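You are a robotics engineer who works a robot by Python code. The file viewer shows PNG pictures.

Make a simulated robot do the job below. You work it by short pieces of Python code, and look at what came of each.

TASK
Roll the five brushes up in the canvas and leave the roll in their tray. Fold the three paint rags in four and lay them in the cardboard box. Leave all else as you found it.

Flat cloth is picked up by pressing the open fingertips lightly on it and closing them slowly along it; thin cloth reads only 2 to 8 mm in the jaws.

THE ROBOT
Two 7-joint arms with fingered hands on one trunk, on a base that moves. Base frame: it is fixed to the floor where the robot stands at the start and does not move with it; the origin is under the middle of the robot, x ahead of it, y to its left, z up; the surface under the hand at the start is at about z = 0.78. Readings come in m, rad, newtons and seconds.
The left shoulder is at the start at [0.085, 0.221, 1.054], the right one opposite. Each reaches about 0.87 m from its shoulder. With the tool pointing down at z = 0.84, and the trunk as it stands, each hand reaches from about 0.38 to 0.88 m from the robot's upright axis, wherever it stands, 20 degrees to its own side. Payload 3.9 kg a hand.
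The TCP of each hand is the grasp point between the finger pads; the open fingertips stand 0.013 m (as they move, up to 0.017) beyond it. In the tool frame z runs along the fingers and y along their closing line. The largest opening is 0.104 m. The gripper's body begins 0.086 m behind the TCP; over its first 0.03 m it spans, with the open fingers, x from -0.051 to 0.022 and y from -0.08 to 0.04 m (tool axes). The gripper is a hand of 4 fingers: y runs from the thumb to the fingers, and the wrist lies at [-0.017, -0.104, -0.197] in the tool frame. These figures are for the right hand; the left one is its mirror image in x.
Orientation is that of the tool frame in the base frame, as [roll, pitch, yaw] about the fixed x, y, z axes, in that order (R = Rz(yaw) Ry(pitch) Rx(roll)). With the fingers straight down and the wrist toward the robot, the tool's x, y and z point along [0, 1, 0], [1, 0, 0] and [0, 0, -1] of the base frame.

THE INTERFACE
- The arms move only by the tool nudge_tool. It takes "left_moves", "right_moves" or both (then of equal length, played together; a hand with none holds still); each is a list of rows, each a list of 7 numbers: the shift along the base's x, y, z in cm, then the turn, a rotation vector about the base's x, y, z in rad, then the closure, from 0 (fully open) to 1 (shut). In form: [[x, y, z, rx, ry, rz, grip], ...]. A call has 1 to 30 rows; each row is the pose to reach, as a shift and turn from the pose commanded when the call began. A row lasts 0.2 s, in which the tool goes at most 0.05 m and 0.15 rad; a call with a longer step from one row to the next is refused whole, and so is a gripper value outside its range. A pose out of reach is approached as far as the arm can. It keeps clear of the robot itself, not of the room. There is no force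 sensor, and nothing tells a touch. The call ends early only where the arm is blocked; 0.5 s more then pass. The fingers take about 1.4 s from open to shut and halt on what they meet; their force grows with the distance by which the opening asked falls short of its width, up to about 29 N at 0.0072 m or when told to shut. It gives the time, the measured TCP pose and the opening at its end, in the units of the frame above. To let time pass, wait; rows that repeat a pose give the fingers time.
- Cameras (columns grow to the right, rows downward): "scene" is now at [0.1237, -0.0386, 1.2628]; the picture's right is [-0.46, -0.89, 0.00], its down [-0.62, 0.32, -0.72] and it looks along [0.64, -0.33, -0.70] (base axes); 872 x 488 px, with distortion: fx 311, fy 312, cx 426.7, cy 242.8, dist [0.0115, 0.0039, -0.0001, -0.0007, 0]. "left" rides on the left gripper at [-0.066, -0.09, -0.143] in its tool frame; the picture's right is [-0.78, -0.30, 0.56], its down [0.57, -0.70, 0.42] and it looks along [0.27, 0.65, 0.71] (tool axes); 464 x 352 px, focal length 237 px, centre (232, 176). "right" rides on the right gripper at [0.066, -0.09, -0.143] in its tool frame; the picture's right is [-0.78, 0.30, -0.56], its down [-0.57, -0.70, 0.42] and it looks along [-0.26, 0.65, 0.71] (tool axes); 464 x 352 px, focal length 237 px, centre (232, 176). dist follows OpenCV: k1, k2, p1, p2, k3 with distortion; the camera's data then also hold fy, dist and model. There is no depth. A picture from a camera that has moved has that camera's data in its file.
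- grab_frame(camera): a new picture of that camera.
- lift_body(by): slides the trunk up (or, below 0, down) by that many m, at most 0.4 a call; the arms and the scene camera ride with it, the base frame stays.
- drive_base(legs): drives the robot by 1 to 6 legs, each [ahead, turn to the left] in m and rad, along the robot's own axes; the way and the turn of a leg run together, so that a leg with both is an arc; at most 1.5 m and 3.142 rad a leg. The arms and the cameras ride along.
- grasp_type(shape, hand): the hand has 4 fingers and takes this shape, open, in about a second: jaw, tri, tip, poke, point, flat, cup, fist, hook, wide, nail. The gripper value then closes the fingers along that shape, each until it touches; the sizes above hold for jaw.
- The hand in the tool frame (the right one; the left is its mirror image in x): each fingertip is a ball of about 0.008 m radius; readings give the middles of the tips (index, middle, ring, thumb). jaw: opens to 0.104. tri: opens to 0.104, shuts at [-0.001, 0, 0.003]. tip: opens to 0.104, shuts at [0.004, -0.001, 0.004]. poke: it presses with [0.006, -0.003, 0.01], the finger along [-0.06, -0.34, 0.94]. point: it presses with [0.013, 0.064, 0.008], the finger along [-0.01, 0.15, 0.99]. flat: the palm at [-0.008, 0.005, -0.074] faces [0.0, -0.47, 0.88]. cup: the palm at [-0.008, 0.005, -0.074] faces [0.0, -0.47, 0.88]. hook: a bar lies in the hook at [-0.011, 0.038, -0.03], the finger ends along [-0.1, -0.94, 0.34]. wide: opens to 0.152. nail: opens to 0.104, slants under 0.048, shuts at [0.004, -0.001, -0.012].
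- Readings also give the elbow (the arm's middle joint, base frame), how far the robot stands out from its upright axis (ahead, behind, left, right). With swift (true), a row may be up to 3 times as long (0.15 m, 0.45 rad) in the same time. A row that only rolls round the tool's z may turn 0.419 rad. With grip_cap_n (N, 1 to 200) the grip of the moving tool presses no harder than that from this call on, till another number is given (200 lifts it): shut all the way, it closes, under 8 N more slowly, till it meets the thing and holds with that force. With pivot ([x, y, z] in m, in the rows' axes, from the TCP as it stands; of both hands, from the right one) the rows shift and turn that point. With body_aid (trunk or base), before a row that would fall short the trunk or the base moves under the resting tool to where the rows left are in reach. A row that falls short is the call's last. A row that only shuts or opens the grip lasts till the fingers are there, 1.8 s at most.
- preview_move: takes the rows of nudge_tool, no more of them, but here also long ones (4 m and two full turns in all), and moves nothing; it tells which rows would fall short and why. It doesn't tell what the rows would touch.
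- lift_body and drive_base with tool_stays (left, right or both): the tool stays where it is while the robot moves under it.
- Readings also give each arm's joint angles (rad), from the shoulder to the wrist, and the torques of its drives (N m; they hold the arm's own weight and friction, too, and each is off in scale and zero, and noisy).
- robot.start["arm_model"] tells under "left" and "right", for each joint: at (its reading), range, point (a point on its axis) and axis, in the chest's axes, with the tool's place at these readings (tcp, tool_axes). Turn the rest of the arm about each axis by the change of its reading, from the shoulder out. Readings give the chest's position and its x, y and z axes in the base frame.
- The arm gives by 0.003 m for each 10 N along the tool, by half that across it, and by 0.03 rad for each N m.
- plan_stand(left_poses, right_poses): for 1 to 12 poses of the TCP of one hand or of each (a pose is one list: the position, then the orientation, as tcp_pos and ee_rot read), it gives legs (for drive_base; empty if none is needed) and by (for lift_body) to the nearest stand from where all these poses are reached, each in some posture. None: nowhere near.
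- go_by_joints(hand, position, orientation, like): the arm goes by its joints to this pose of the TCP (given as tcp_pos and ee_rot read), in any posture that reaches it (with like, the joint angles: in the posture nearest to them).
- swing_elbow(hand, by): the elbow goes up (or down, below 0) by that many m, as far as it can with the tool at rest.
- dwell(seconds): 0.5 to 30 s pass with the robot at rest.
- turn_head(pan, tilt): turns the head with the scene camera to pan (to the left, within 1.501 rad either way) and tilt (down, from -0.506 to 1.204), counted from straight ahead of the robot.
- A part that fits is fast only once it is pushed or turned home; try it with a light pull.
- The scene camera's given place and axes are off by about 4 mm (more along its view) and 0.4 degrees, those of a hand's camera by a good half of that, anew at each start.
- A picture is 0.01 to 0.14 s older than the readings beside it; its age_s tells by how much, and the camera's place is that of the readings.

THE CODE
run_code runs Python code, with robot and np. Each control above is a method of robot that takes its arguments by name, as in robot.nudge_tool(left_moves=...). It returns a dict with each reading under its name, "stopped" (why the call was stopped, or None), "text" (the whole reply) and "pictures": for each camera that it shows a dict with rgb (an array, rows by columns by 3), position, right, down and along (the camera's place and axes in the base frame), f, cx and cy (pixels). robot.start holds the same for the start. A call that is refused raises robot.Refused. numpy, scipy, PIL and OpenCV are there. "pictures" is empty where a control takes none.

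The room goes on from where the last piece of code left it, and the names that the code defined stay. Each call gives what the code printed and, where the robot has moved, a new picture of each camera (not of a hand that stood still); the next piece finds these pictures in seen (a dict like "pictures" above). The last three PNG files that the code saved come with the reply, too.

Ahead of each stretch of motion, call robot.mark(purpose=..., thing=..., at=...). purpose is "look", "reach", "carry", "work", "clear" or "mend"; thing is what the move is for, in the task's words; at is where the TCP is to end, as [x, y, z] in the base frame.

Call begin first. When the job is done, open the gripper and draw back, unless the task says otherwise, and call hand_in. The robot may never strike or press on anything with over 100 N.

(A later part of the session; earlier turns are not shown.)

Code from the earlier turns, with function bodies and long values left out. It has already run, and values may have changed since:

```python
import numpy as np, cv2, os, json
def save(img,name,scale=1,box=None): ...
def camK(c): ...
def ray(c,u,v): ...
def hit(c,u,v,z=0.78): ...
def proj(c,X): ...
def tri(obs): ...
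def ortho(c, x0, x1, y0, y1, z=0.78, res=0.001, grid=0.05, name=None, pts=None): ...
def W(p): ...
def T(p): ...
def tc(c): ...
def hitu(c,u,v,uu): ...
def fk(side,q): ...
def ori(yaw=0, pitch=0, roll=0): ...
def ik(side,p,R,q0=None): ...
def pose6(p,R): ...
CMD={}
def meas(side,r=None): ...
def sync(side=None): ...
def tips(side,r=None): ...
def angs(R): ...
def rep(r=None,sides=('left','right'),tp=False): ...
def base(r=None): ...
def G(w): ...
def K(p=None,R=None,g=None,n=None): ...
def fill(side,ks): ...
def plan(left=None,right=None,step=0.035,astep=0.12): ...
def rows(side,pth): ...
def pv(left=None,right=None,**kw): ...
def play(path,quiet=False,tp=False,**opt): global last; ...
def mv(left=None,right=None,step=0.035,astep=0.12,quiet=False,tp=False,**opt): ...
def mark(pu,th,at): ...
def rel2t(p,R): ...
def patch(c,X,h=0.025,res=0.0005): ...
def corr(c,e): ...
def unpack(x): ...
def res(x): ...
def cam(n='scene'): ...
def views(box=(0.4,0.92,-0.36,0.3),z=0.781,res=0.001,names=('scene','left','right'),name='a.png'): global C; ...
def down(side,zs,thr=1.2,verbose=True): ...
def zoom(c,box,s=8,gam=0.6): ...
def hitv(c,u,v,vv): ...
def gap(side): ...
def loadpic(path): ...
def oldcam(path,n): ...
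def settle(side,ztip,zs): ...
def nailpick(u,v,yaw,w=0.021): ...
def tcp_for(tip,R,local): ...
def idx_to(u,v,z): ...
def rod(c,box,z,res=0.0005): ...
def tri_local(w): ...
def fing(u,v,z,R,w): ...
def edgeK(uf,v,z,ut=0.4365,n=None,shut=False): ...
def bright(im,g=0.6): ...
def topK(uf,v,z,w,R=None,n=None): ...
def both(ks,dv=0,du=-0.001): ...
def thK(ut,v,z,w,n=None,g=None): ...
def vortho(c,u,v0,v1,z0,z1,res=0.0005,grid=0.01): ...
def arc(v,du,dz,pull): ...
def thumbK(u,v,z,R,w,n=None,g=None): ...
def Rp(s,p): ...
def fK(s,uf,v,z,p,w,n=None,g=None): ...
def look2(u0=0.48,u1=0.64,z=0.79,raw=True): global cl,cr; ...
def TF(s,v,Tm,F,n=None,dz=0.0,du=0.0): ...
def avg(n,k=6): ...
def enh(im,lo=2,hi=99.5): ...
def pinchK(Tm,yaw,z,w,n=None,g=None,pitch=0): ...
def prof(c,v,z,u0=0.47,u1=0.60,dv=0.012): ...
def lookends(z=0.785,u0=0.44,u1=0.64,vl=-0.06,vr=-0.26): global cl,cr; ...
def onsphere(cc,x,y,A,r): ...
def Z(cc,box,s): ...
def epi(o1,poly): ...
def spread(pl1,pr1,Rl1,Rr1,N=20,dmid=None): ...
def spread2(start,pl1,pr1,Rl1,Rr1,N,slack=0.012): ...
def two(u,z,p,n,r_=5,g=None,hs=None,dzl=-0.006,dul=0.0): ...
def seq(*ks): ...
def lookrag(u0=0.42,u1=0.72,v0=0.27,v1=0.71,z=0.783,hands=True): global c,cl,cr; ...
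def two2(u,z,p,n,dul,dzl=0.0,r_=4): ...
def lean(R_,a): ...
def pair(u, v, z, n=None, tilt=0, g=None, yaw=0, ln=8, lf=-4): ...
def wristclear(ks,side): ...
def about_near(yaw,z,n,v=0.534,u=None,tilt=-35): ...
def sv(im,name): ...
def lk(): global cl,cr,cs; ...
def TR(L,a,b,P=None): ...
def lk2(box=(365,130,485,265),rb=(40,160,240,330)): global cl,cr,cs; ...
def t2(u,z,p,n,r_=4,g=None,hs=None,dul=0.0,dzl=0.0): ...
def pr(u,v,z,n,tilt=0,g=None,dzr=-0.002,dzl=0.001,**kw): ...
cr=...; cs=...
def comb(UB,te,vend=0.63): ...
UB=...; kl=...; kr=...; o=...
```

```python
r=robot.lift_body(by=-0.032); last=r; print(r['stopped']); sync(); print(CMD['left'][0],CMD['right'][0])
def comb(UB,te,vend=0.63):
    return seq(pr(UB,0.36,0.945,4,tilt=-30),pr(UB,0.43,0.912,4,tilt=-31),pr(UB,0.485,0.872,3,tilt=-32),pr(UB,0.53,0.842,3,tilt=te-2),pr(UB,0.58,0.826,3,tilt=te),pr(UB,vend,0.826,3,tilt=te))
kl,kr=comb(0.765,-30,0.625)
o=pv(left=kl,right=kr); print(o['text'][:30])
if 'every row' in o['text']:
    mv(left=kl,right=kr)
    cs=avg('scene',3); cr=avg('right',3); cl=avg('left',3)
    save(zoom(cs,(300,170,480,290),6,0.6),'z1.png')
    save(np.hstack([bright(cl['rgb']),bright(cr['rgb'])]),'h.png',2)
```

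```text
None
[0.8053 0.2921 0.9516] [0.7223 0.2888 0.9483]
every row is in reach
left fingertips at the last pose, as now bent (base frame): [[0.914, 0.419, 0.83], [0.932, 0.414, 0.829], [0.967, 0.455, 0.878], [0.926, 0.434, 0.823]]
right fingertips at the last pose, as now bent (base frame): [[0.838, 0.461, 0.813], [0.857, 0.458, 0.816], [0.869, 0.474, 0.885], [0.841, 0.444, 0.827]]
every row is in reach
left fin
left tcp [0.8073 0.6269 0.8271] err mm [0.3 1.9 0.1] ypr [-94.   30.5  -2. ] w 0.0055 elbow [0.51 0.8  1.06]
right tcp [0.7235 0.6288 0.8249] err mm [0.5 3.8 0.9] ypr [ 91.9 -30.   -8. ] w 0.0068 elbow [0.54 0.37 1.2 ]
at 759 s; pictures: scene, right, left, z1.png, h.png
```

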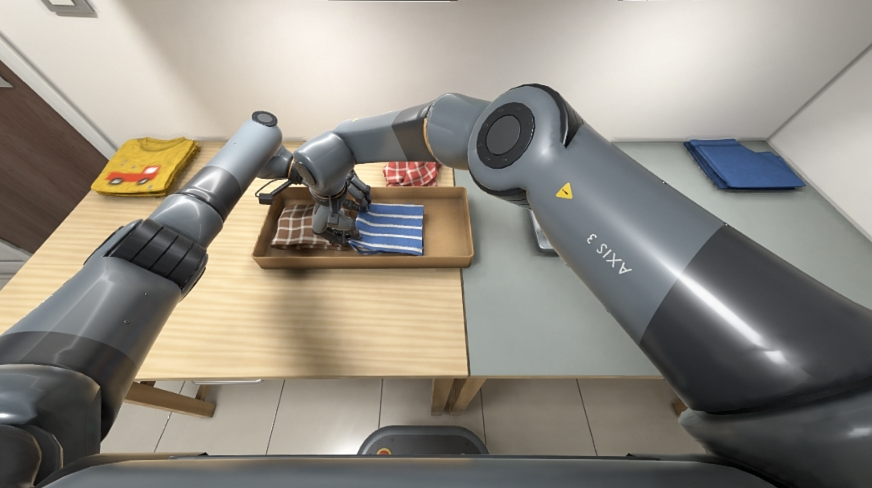

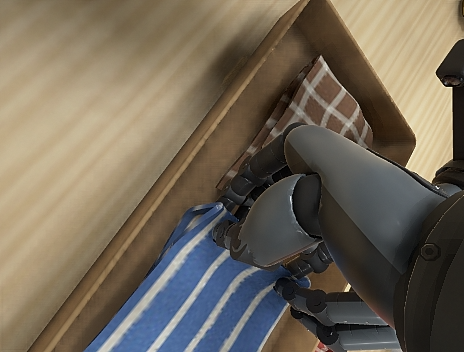

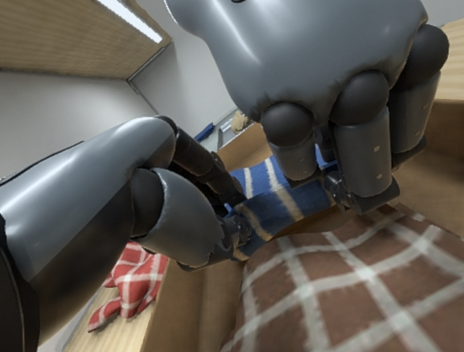

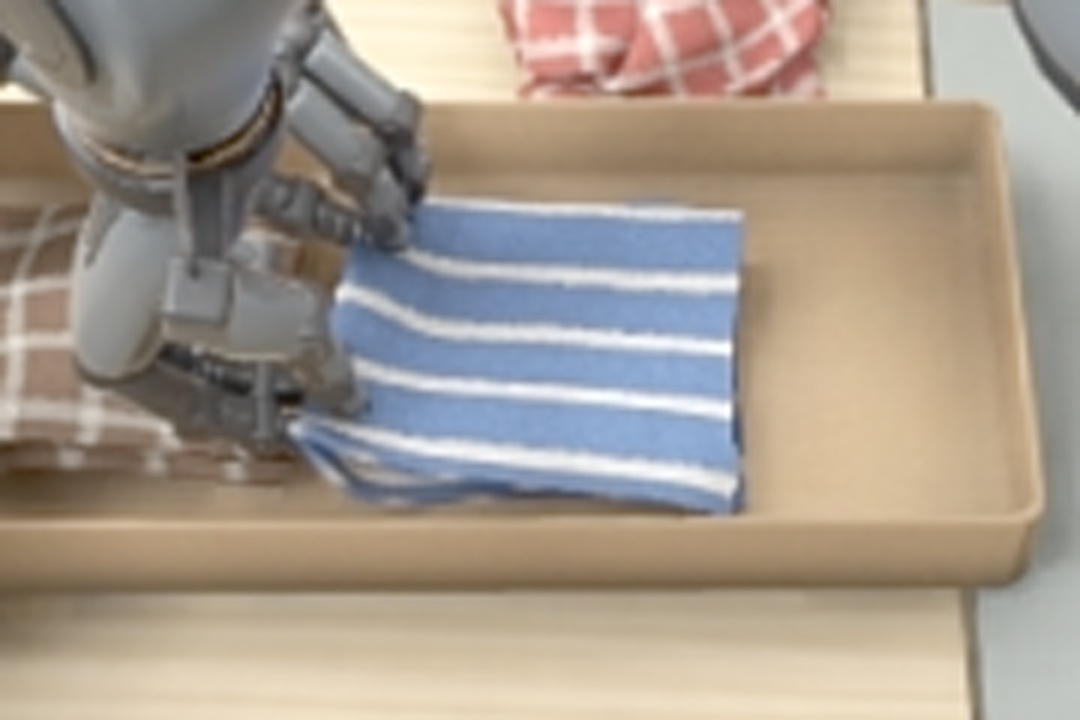

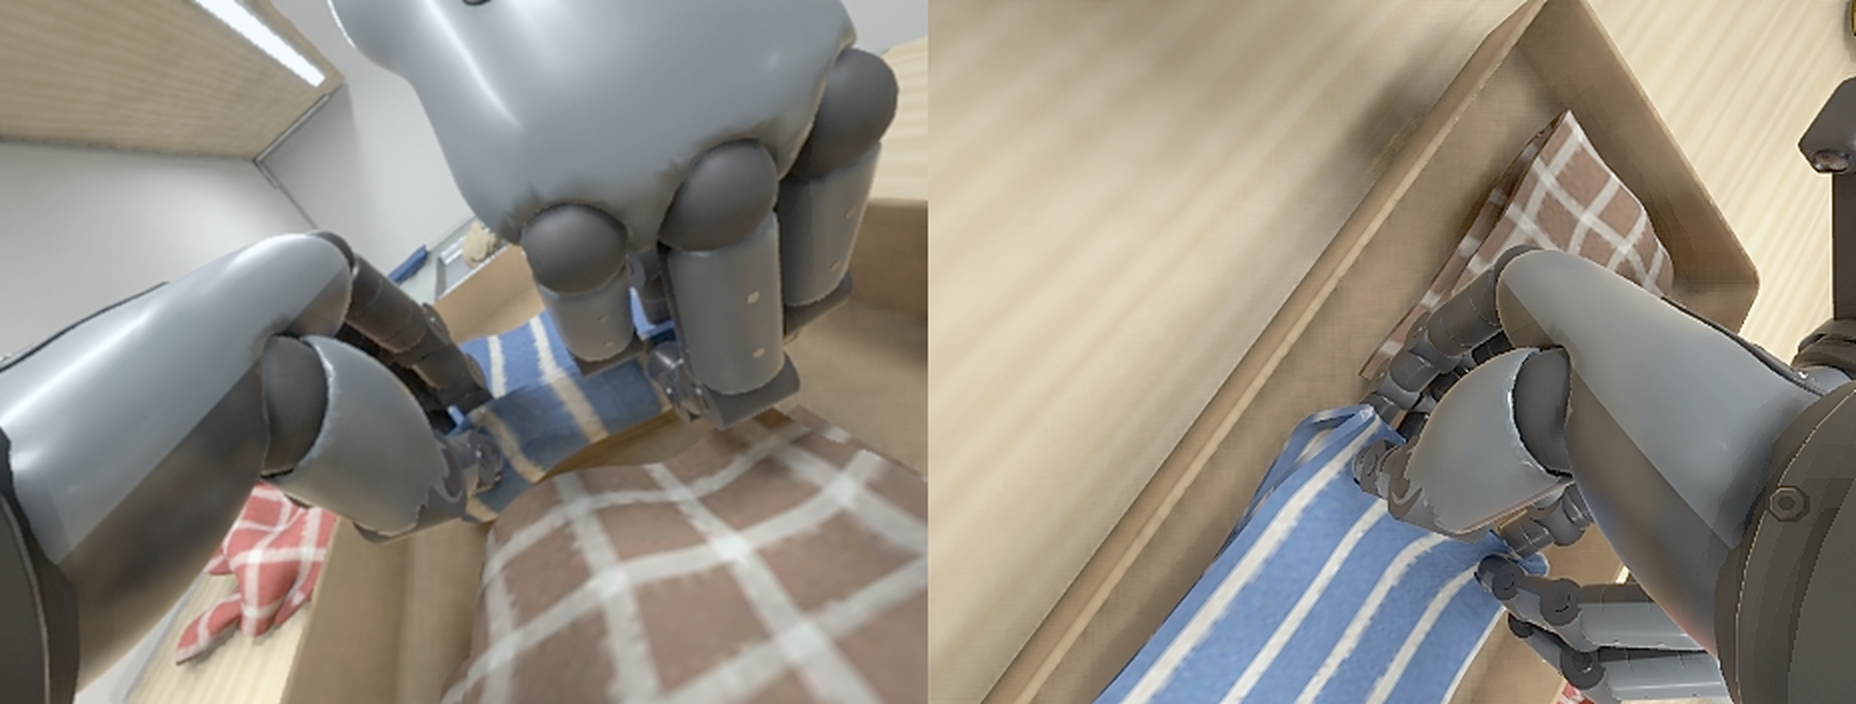

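```python
kl,kr=seq(pr(0.765,0.648,0.824,2,tilt=-26))
o=pv(left=kl,right=kr); print(o['text'][:30])
mv(left=kl,right=kr)
mark('clear','blue rag',[0.765,0.65,0.90])
kl,kr=seq(pr(0.765,0.651,0.828,3,tilt=-18,g=G(0.036)),pr(0.762,0.655,0.885,3,tilt=-15,g=G(0.045)))
# then part the hands: the left goes out to the left, the right back to the right
kl+= [K([0.80,0.72,0.93],ori(-75,22),None,4),K([0.78,0.80,0.97],ori(-55,28),None,4)]
kr+= [K([0.71,0.56,0.92],ori(80,-5,-6),None,4),K([0.74,0.36,0.95],ori(55,15),None,7)]
kl[-1]['n']=7
o=pv(left=kl,right=kr); print(o['text'][:30]); print(wristclear(kl,'left').min(),wristclear(kr,'right').min())
if 'every row' in o['text']:
    mv(left=kl,right=kr)
    cs=avg('scene',6); cr=avg('right',6); cl=avg('left',6)
    save(ortho(cs,0.64,1.14,0.34,0.88,z=0.80,res=0.0005,grid=0.02),'o.png')
    save(np.hstack([bright(cl['rgb']),bright(cr['rgb'])]),'h.png',2)
```

```text
every row is in reach
left fingertips at the last pose, as now bent (base frame): [[0.919, 0.441, 0.827], [0.937, 0.436, 0.826], [0.971, 0.474, 0.878], [0.931, 0.456, 0.821]]
right fingertips at the last pose, as now bent (base frame): [[0.844, 0.484, 0.811], [0.862, 0.481, 0.815], [0.873, 0.492, 0.885], [0.846, 0.466, 0.824]]
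every row is in reach
left fin
left tcp [0.8078 0.647  0.824 ] err mm [ 0.8 -1.  -1. ] ypr [-93.8  26.   -2.5] w 0.0054 elbow [0.51 0.81 1.06]
right tcp [0.723  0.6482 0.8217] err mm [-0.   0.2 -0.3] ypr [ 91.4 -26.2  -8.1] w 0.0063 elbow [0.54 0.38 1.19]
every row is in reach
left fingertips at the last pose, as now bent (base frame): [[0.936, 0.591, 0.972], [0.953, 0.599, 0.971], [0.953, 0.649, 1.024], [0.936, 0.61, 0.966]]
right fingertips at the last pose, as now bent (base frame): [[0.806, 0.204, 0.949], [0.818, 0.19, 0.949], [0.805, 0.152, 1.01], [0.795, 0.184, 0.947]]
every row is in reach
left fin
0.16 0.176
left tcp [0.7806 0.798  0.9701] err mm [ 0.6 -2.   0.1] ypr [-55.2  27.8  -0.1] w 0.0436 elbow [0.34 0.97 1.12]
right tcp [0.7398 0.3624 0.9501] err mm [-0.2  2.4  0.1] ypr [55.2 14.8  0.1] w 0.0453 elbow [0.43 0.01 1.23]
at 764 s; pictures: scene, right, left, o.png, h.png
```

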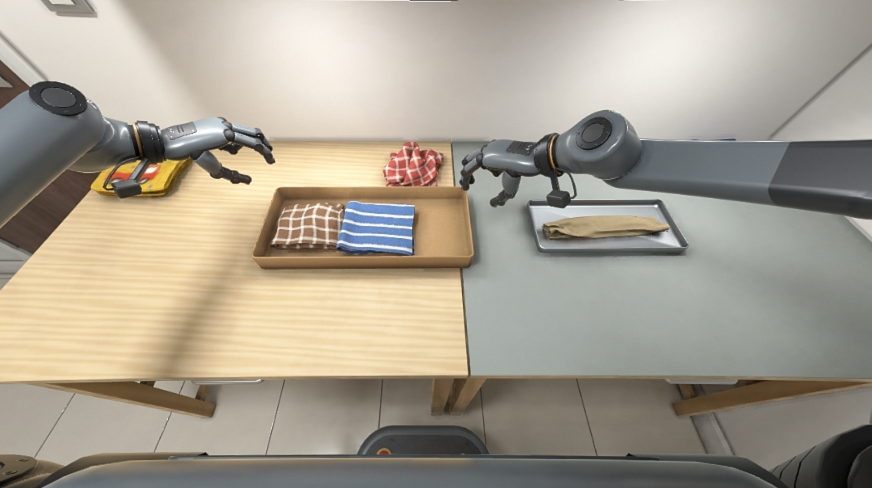

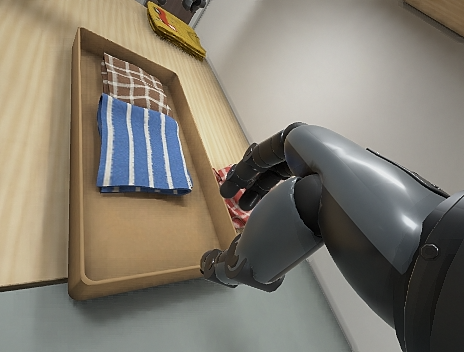

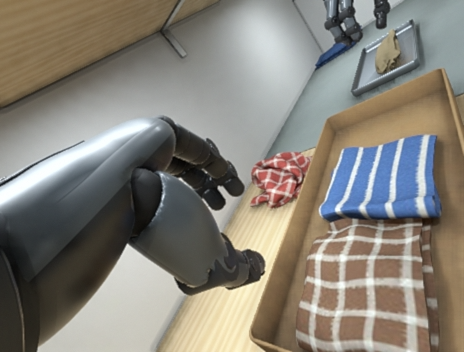

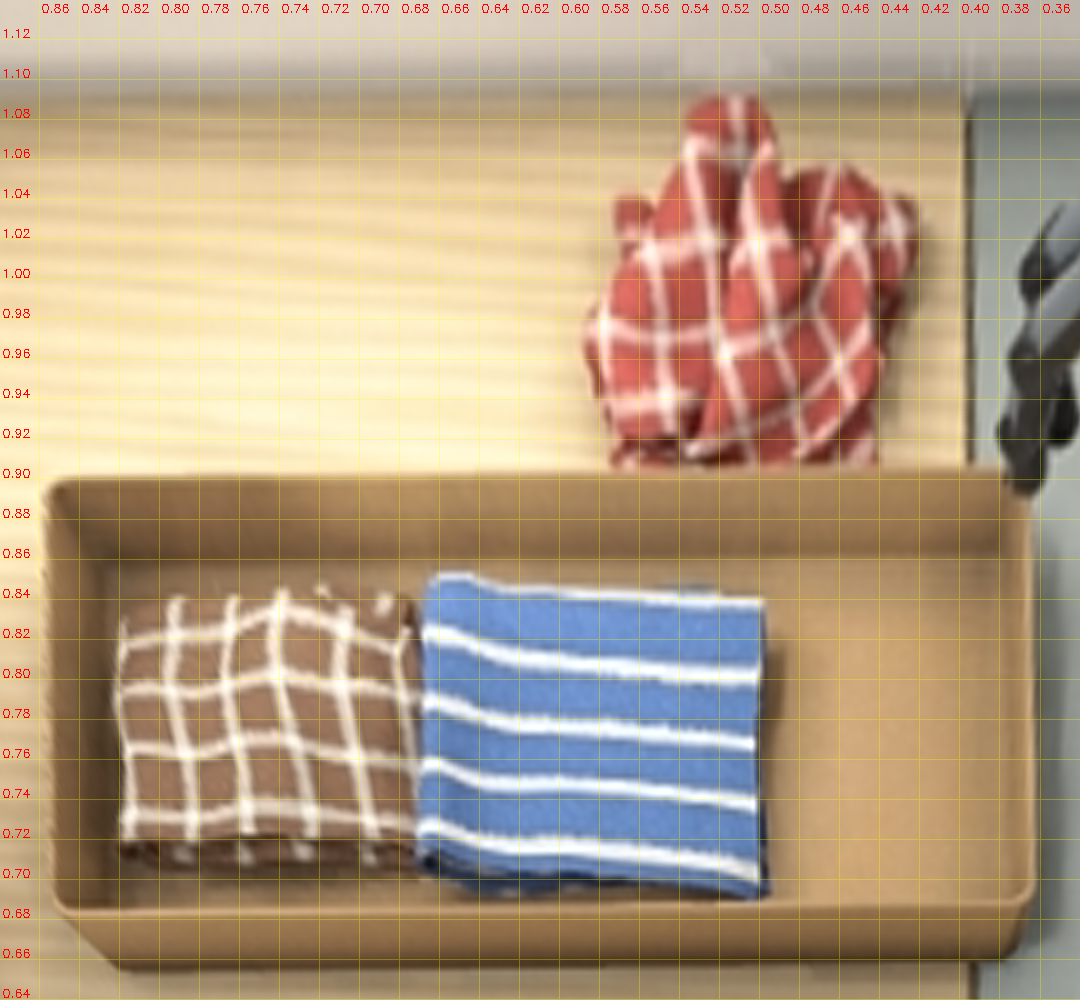

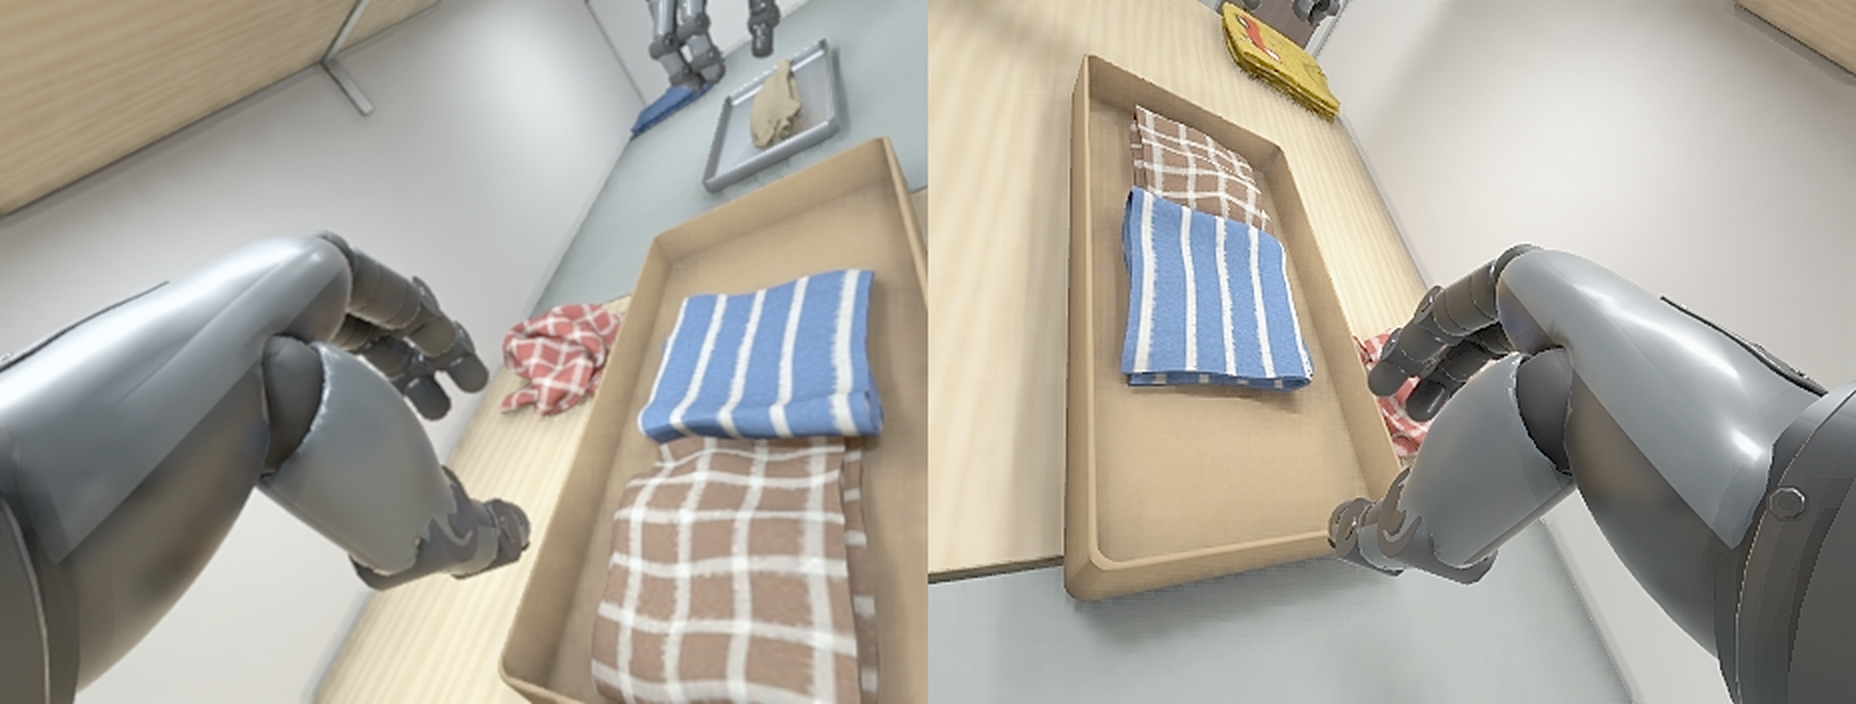

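```python
cl=avg('left',10); cs=avg('scene',10)
save(zoom(cl,(240,140,320,220),11,0.7),'z1.png')
save(zoom(cs,(376,134,452,194),13,0.7),'z2.png')
```

```text
at 764 s; pictures: z1.png, z2.png
```

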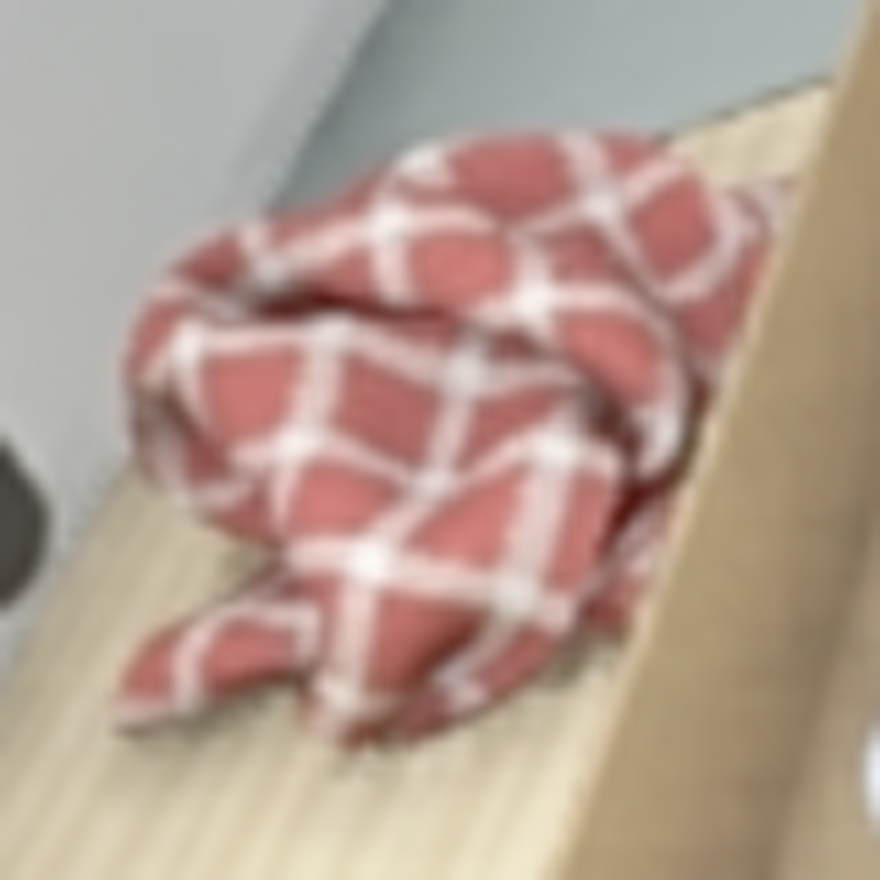

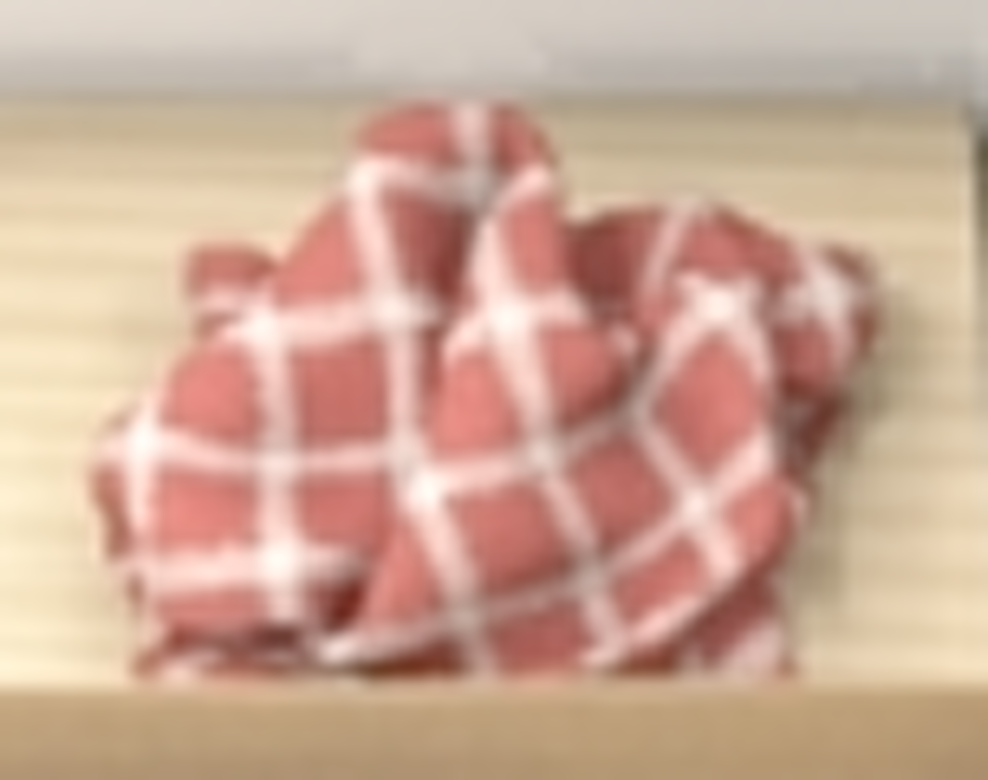

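```python
def camproj(side,p,R,X):
    sx=-1 if side=='left' else 1
    c=np.array(p)+R@np.array([0.066*sx,-0.09,-0.143])
    if side=='left': r_,d_,a_=[-0.78,-0.30,0.56],[0.57,-0.70,0.42],[0.27,0.65,0.71]
    else: r_,d_,a_=[-0.78,0.30,-0.56],[-0.57,-0.70,0.42],[-0.26,0.65,0.71]
    d=R.T@(np.array(X)-c)
    return np.array([232+237*d@r_/(d@a_),176+237*d@d_/(d@a_)]).round()
Xs=[[0.97,0.59,0.785],[1.05,0.565,0.785],[0.925,0.56,0.82],[0.90,0.57,0.785],[1.0,0.5,0.83]]
for p,R in [([0.96,0.67,0.87],ori(-45,30)),([0.98,0.66,0.87],ori(-35,35)),([0.97,0.66,0.88],ori(-50,40)),([0.96,0.65,0.88],ori(-30,35))]:
    print([camproj('left',p,R,X).tolist() for X in Xs])
    ks=[K(p,R,None,10)]
    o=pv(left=ks); print(o['text'][:120].split('\n')[0],wristclear(ks,'left').min())
```

```text
[[323.0, 216.0], [280.0, 201.0], [359.0, 166.0], [405.0, 200.0], [312.0, 138.0]]
every row is in reach
left fingertips at the last pose, as now bent (base frame): [[1.091, 0.411, 0.881], [1.109, 0.422, 0.881], [1.092, 0.484, 0.913], [1.071, 0.461, 0.851]]
every row is in reach 0.19
[[353.0, 234.0], [308.0, 208.0], [404.0, 180.0], [465.0, 230.0], [351.0, 139.0]]
every row is in reach
left fingertips at the last pose, as now bent (base frame): [[1.113, 0.399, 0.883], [1.128, 0.413, 0.883], [1.1, 0.473, 0.91], [1.086, 0.443, 0.849]]
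every row is in reach 0.195
[[338.0, 246.0], [291.0, 234.0], [374.0, 190.0], [428.0, 225.0], [322.0, 168.0]]
every row is in reach
left fingertips at the last pose, as now bent (base frame): [[1.095, 0.4, 0.896], [1.114, 0.41, 0.896], [1.101, 0.477, 0.916], [1.082, 0.447, 0.857]]
every row is in reach 0.192
[[340.0, 247.0], [305.0, 214.0], [385.0, 203.0], [437.0, 255.0], [347.0, 151.0]]
every row is in reach
left fingertips at the last pose, as now bent (base frame): [[1.093, 0.394, 0.893], [1.108, 0.41, 0.893], [1.074, 0.467, 0.92], [1.063, 0.436, 0.859]]
every row is in reach 0.197
at 764 s; pictures: scene
```

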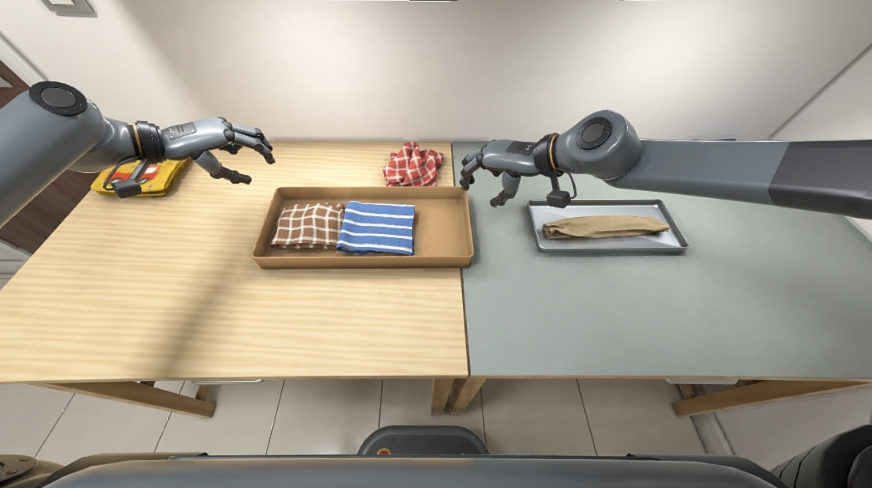

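```python
mark('reach','red rag',[0.96,0.585,0.80])
mv(left=[K([0.96,0.66,0.875],ori(-45,28),G(0.04),9)])
cl=avg('left',10); cs=avg('scene',6)
save(zoom(cl,(255,90,435,250),6,0.7),'z1.png')
save(zoom(cs,(376,134,452,194),13,0.7),'z2.png')
```

```text
left tcp [0.9586 0.66   0.8751] err mm [-1.4 -0.   0.1] ypr [-45.1  27.7  -0.1] w 0.0405 elbow [0.5  0.83 1.06]
at 767 s; pictures: scene, left, z1.png, z2.png
```

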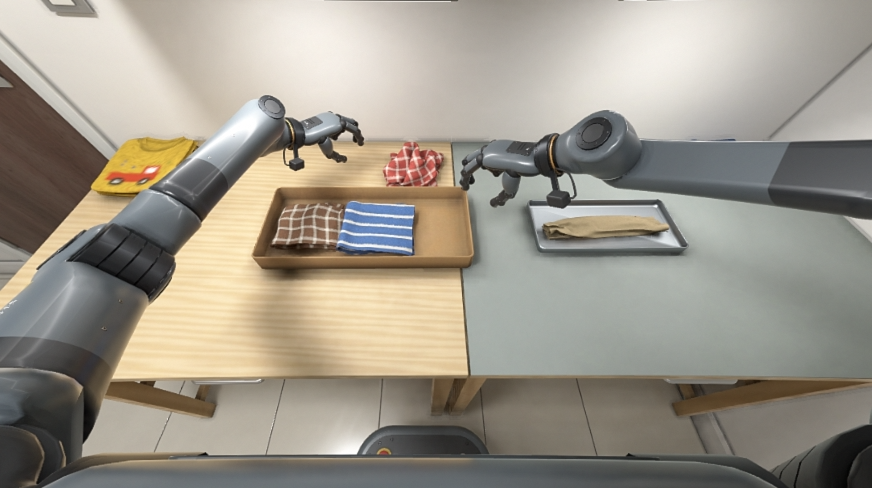

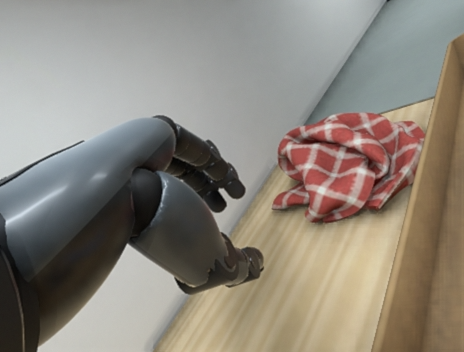

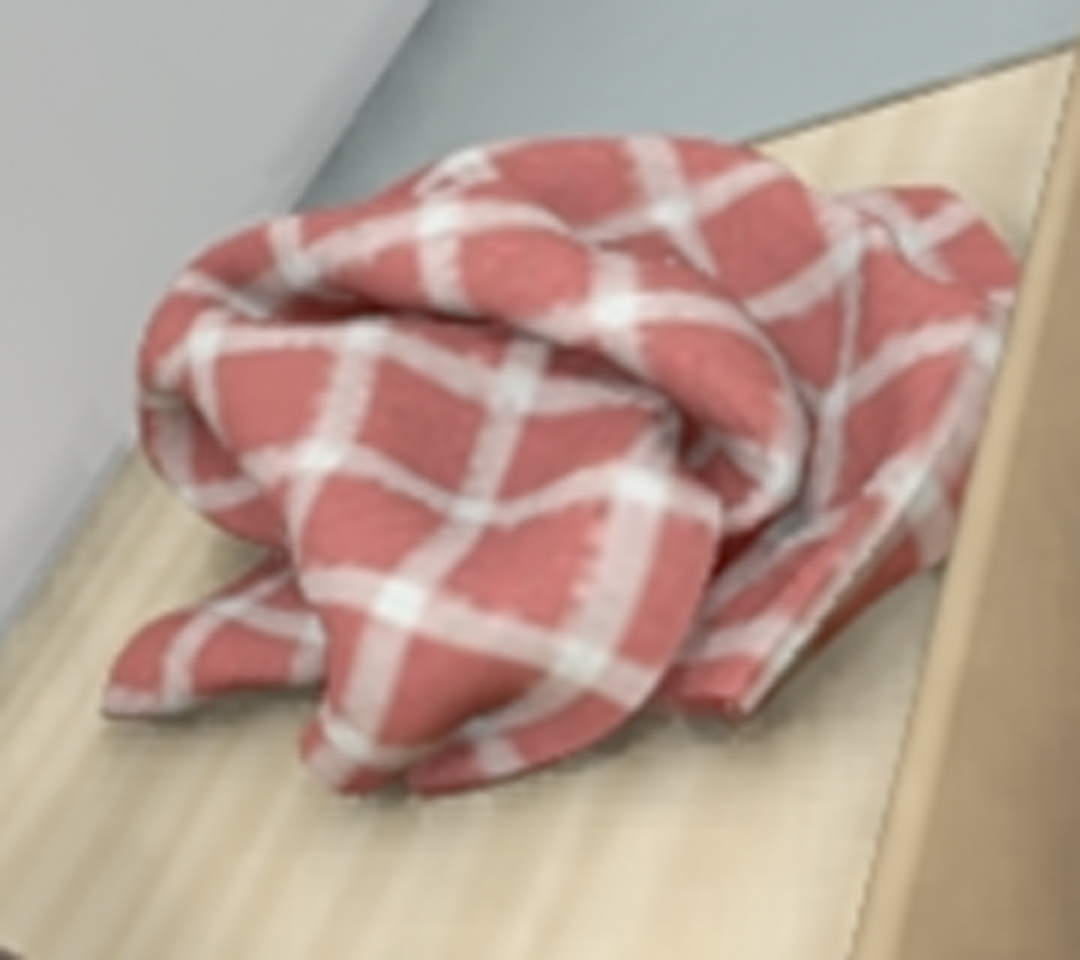

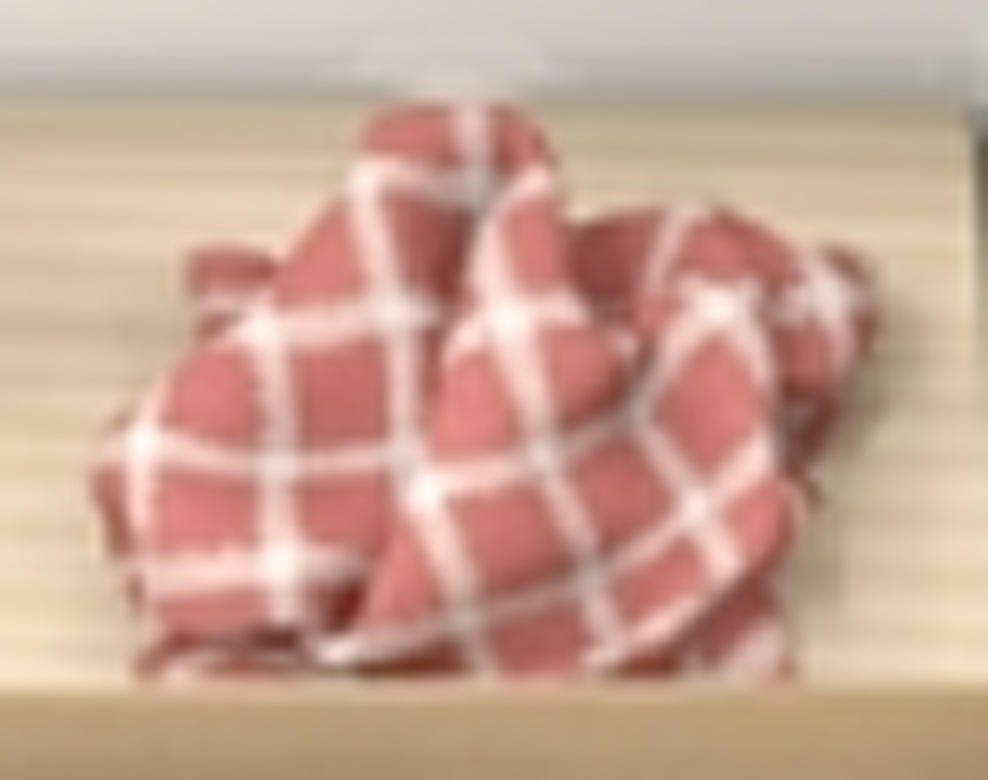

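```python
a=Z(cl,(255,90),6); b=Z(cs,(376,134),13)
pts=TR([('x1',(640,485),(280,565)),('x2',(580,660),(140,578)),('x3',(400,600),(142,445)),('x4',(470,510),(275,465)),('hem1',(718,515),(288,618)),('hem2',(650,695),(150,622)),('top',(615,308),(425,490)),('cn',(740,712),(140,672))],a,b)
for q in [(740,712),(420,792),(105,712),(345,790)]:
    print(q,hit(cl,255+q[0]/6,90+q[1]/6,0.783))
```

```text
x1 [0.9296 0.5455 0.8095] 0.0002 
x2 [0.9337 0.5751 0.8016] 0.0005 
x3 [0.9569 0.5749 0.8166] 0.0004 
x4 [0.9578 0.5481 0.8108] 0.0003 
hem1 [0.9223 0.5443 0.801 ] 0.0009 
hem2 [0.9283 0.5738 0.7931] 0.0016 
top [0.9364 0.5157 0.8235] 0.0001 
cn [0.9159 0.5752 0.791 ] 0.0016 
(740, 712) [0.9186 0.5702 0.783 ]
(420, 792) [0.9656 0.5888 0.783 ]
(105, 712) [1.0551 0.5722 0.783 ]
(345, 790) [0.9808 0.5895 0.783 ]
at 767 s; pictures: none, as the robot has not moved
```

```python
R=ori(-50,18)
P0=np.array([0.945,0.569,0.8065])
kl=[K(P0-0.05*R[:,2]+[0,0.005,0],R,G(0.036),4),K(P0,R,None,4),K(None,None,1.0,9),K(None,None,None,2)]
o=pv(left=kl); print(o['text'][:30])
if 'every row' in o['text']:
    mv(left=kl,tp=True)
    mv(left=[K(P0+[0,0,0.06],ori(-48,22),None,4)])
    cl=avg('left',6); cs=avg('scene',6)
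    save(zoom(cl,(200,120,464,352),4,0.7),'z1.png')
    save(zoom(cs,(356,114,452,194),10,0.7),'z2.png')
```

```text
every row is in reach
left fingertips at the last pose, as now bent (base frame): [[1.052, 0.316, 0.811], [1.07, 0.325, 0.811], [1.064, 0.379, 0.855], [1.036, 0.368, 0.794]]
every row is in reach
left fin
left tcp [0.9445 0.5667 0.8059] err mm [-0.5 -2.3 -0.6] ypr [-49.6  17.9   0.2] w 0.0093 elbow [0.52 0.77 1.06]
   tips [[0.9484, 0.5503, 0.806], [0.9616, 0.5645, 0.8065], [0.9509, 0.6045, 0.8653], [0.941, 0.5688, 0.8044]] 
   q [0.963, 0.496, -0.834, 0.869, 1.66, -0.628, -0.808] tau [17.33, 5.81, 7.04, 4.1, -0.1, 0.62, 0.19]
left tcp [0.9456 0.5686 0.8675] err mm [ 0.6 -0.4  1. ] ypr [-48.1  21.9  -0.1] w 0.0092 elbow [0.51 0.81 1.07]
at 773 s; pictures: scene, left, z1.png, z2.png
```

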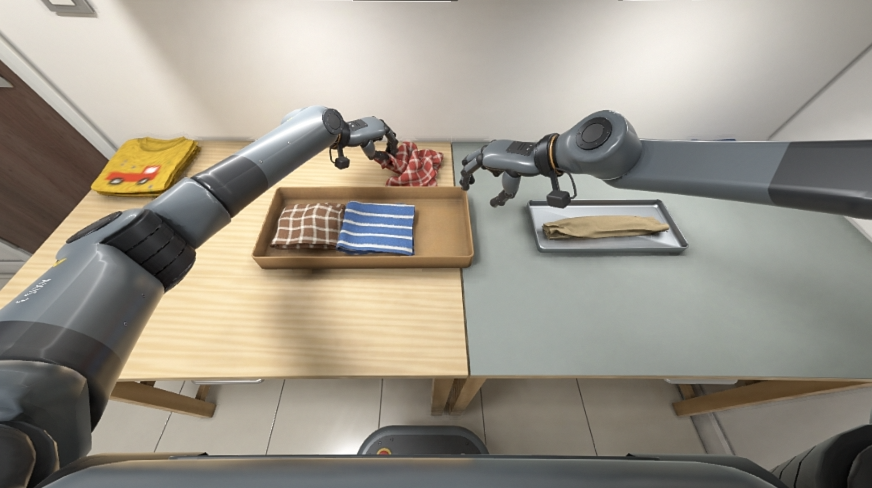

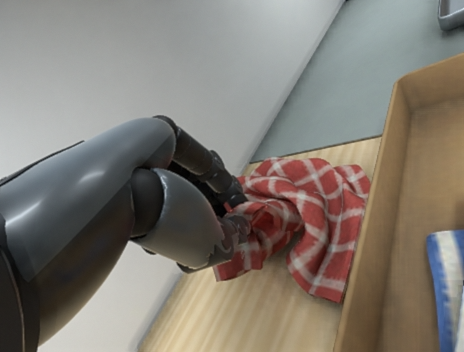

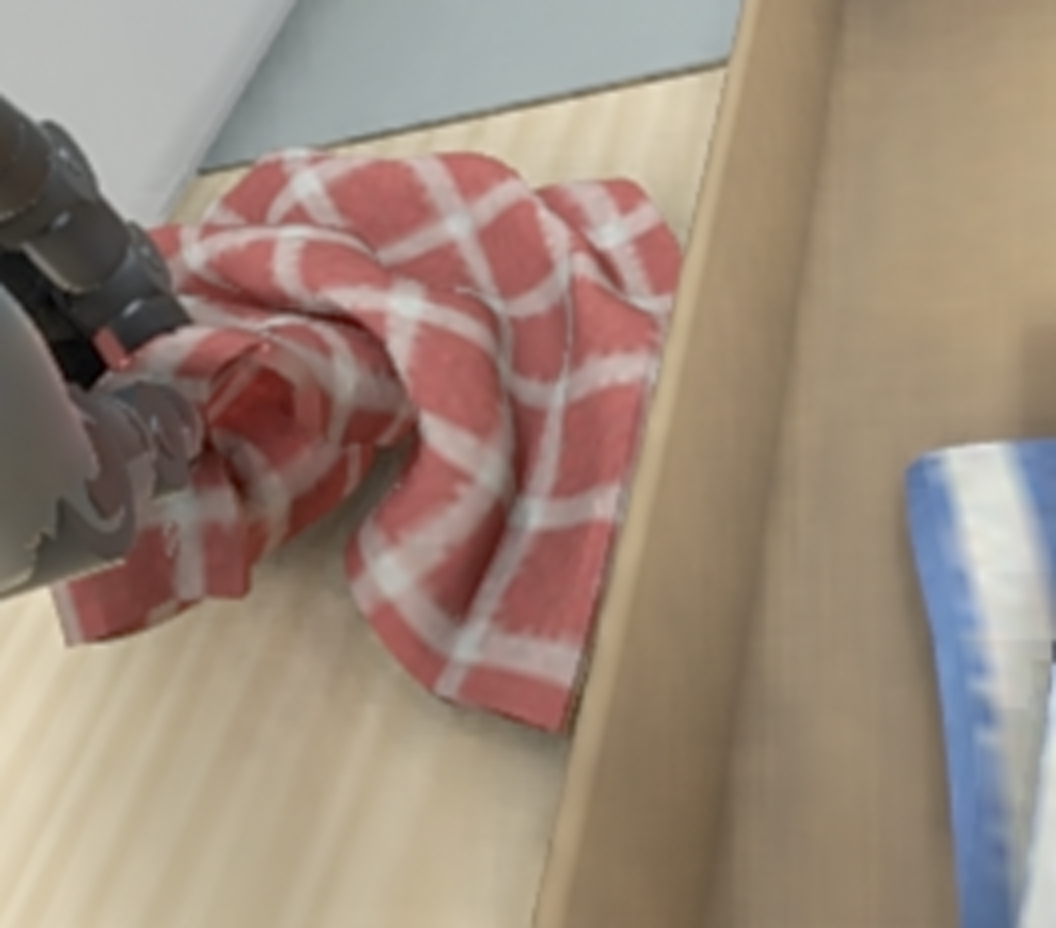

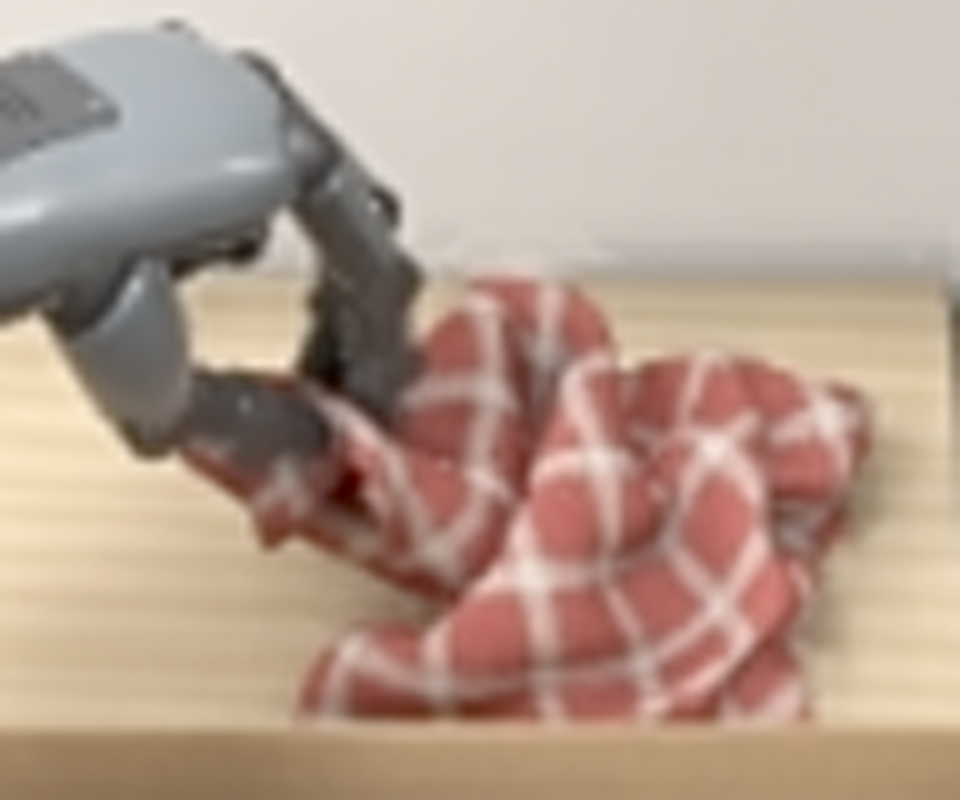

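```python
kl=[K([0.935,0.53,0.97],ori(-48,35),None,5),K([0.90,0.41,1.045],ori(-52,48),None,6),K([0.83,0.335,1.085],ori(-52,55),None,5),K([0.775,0.335,1.13],ori(-45,58),None,4)]
kr=[K([0.735,0.27,0.96],ori(45,12,15),G(0.034),5),K([0.73,0.16,0.97],ori(25,8,40),None,6),K([0.73,0.11,0.97],ori(12,3,60),None,5),K([0.735,0.11,0.97],ori(5,0,72),None,4)]
o=pv(left=kl,right=kr); print(o['text'][:30]); print(wristclear(kl,'left').min())
if 'every row' in o['text']:
    mark('carry','red rag',[0.62,0.50,1.17])
    mv(left=kl,right=kr)
    cs=avg('scene',2); cr=avg('right',2); cl=avg('left',2)
```

```text
every row is in reach
left fingertips at the last pose, as now bent (base frame): [[0.829, 0.141, 1.139], [0.844, 0.152, 1.138], [0.825, 0.218, 1.159], [0.828, 0.155, 1.126]]
right fingertips at the last pose, as now bent (base frame): [[0.771, -0.051, 0.978], [0.771, -0.058, 0.958], [0.725, -0.113, 0.958], [0.709, -0.047, 0.969]]
every row is in reach
left fin
0.134
left tcp [0.7771 0.3339 1.13  ] err mm [ 2.1 -1.1  0. ] ypr [-44.8  57.8   0.3] w 0.0053 elbow [0.44 0.72 0.95]
right tcp [0.7346 0.1126 0.9697] err mm [-0.4  2.6 -0.3] ypr [ 5.2  0.3 72.1] w 0.0316 elbow [ 0.35 -0.03  1.2 ]
at 778 s; pictures: scene, right, left
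```

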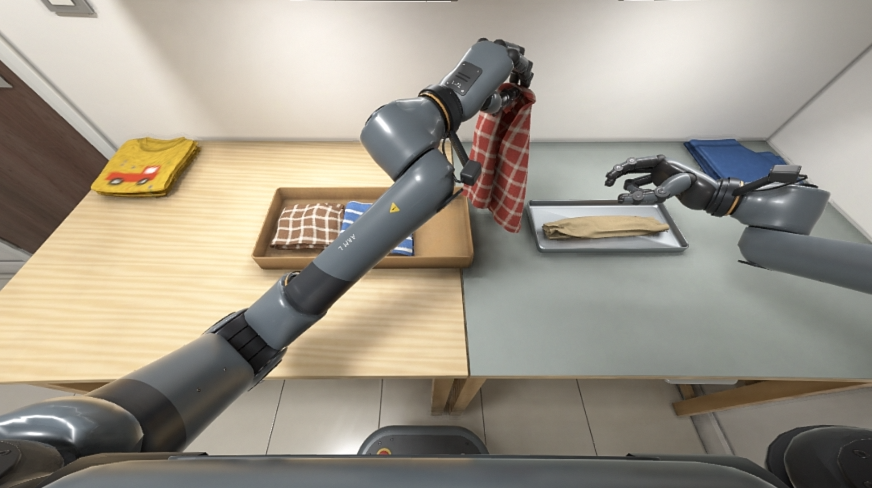

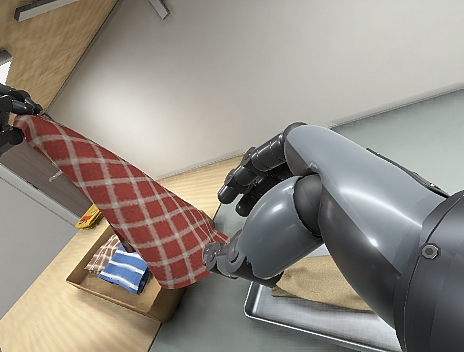

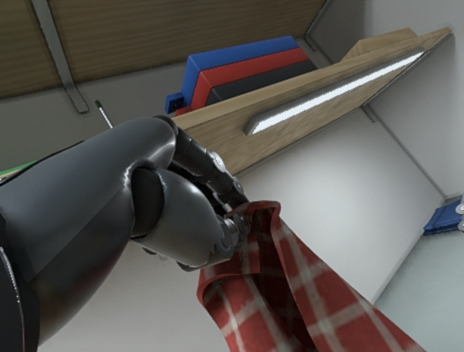

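```python
r=robot.drive_base(legs=[[-0.138,0]]); last=r; print(r['stopped']); sync(); print(base())
kl=[K([0.615,0.37,1.16],ori(-42,55),None,3),K([0.61,0.47,1.17],ori(-40,50),None,6)]
kr=[K([0.60,0.14,0.97],ori(5,0,74),None,3),K([0.60,0.22,0.96],ori(5,0,78),None,6)]
o=pv(left=kl,right=kr); print(o['text'][:30])
if 'every row' in o['text']:
    mv(left=kl,right=kr)
    cs=avg('scene',2); cr=avg('right',2); cl=avg('left',2)
    save(zoom(cs,(360,30,500,250),4,0.6),'z1.png')
    save(np.hstack([bright(cl['rgb']),bright(cr['rgb'])]),'h.png',2)
```

```text
None
[0.0474 0.4705 0.0044]
every row is in reach
left fingertips at the last pose, as now bent (base frame): [[0.7, 0.309, 1.177], [0.715, 0.321, 1.176], [0.692, 0.382, 1.207], [0.697, 0.324, 1.166]]
right fingertips at the last pose, as now bent (base frame): [[0.661, 0.084, 0.967], [0.66, 0.08, 0.948], [0.621, 0.024, 0.941], [0.61, 0.088, 0.959]]
every row is in reach
left fin
left tcp [0.6106 0.4696 1.1686] err mm [ 0.6 -0.4 -1.4] ypr [-39.9  49.8  -0.2] w 0.0052 elbow [0.29 0.81 0.97]
right tcp [0.6009 0.2207 0.9596] err mm [ 0.9  0.7 -0.4] ypr [ 6.2  0.9 77.9] w 0.0316 elbow [ 0.23 -0.02  1.18]
at 785 s; pictures: scene, right, left, z1.png, h.png
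```

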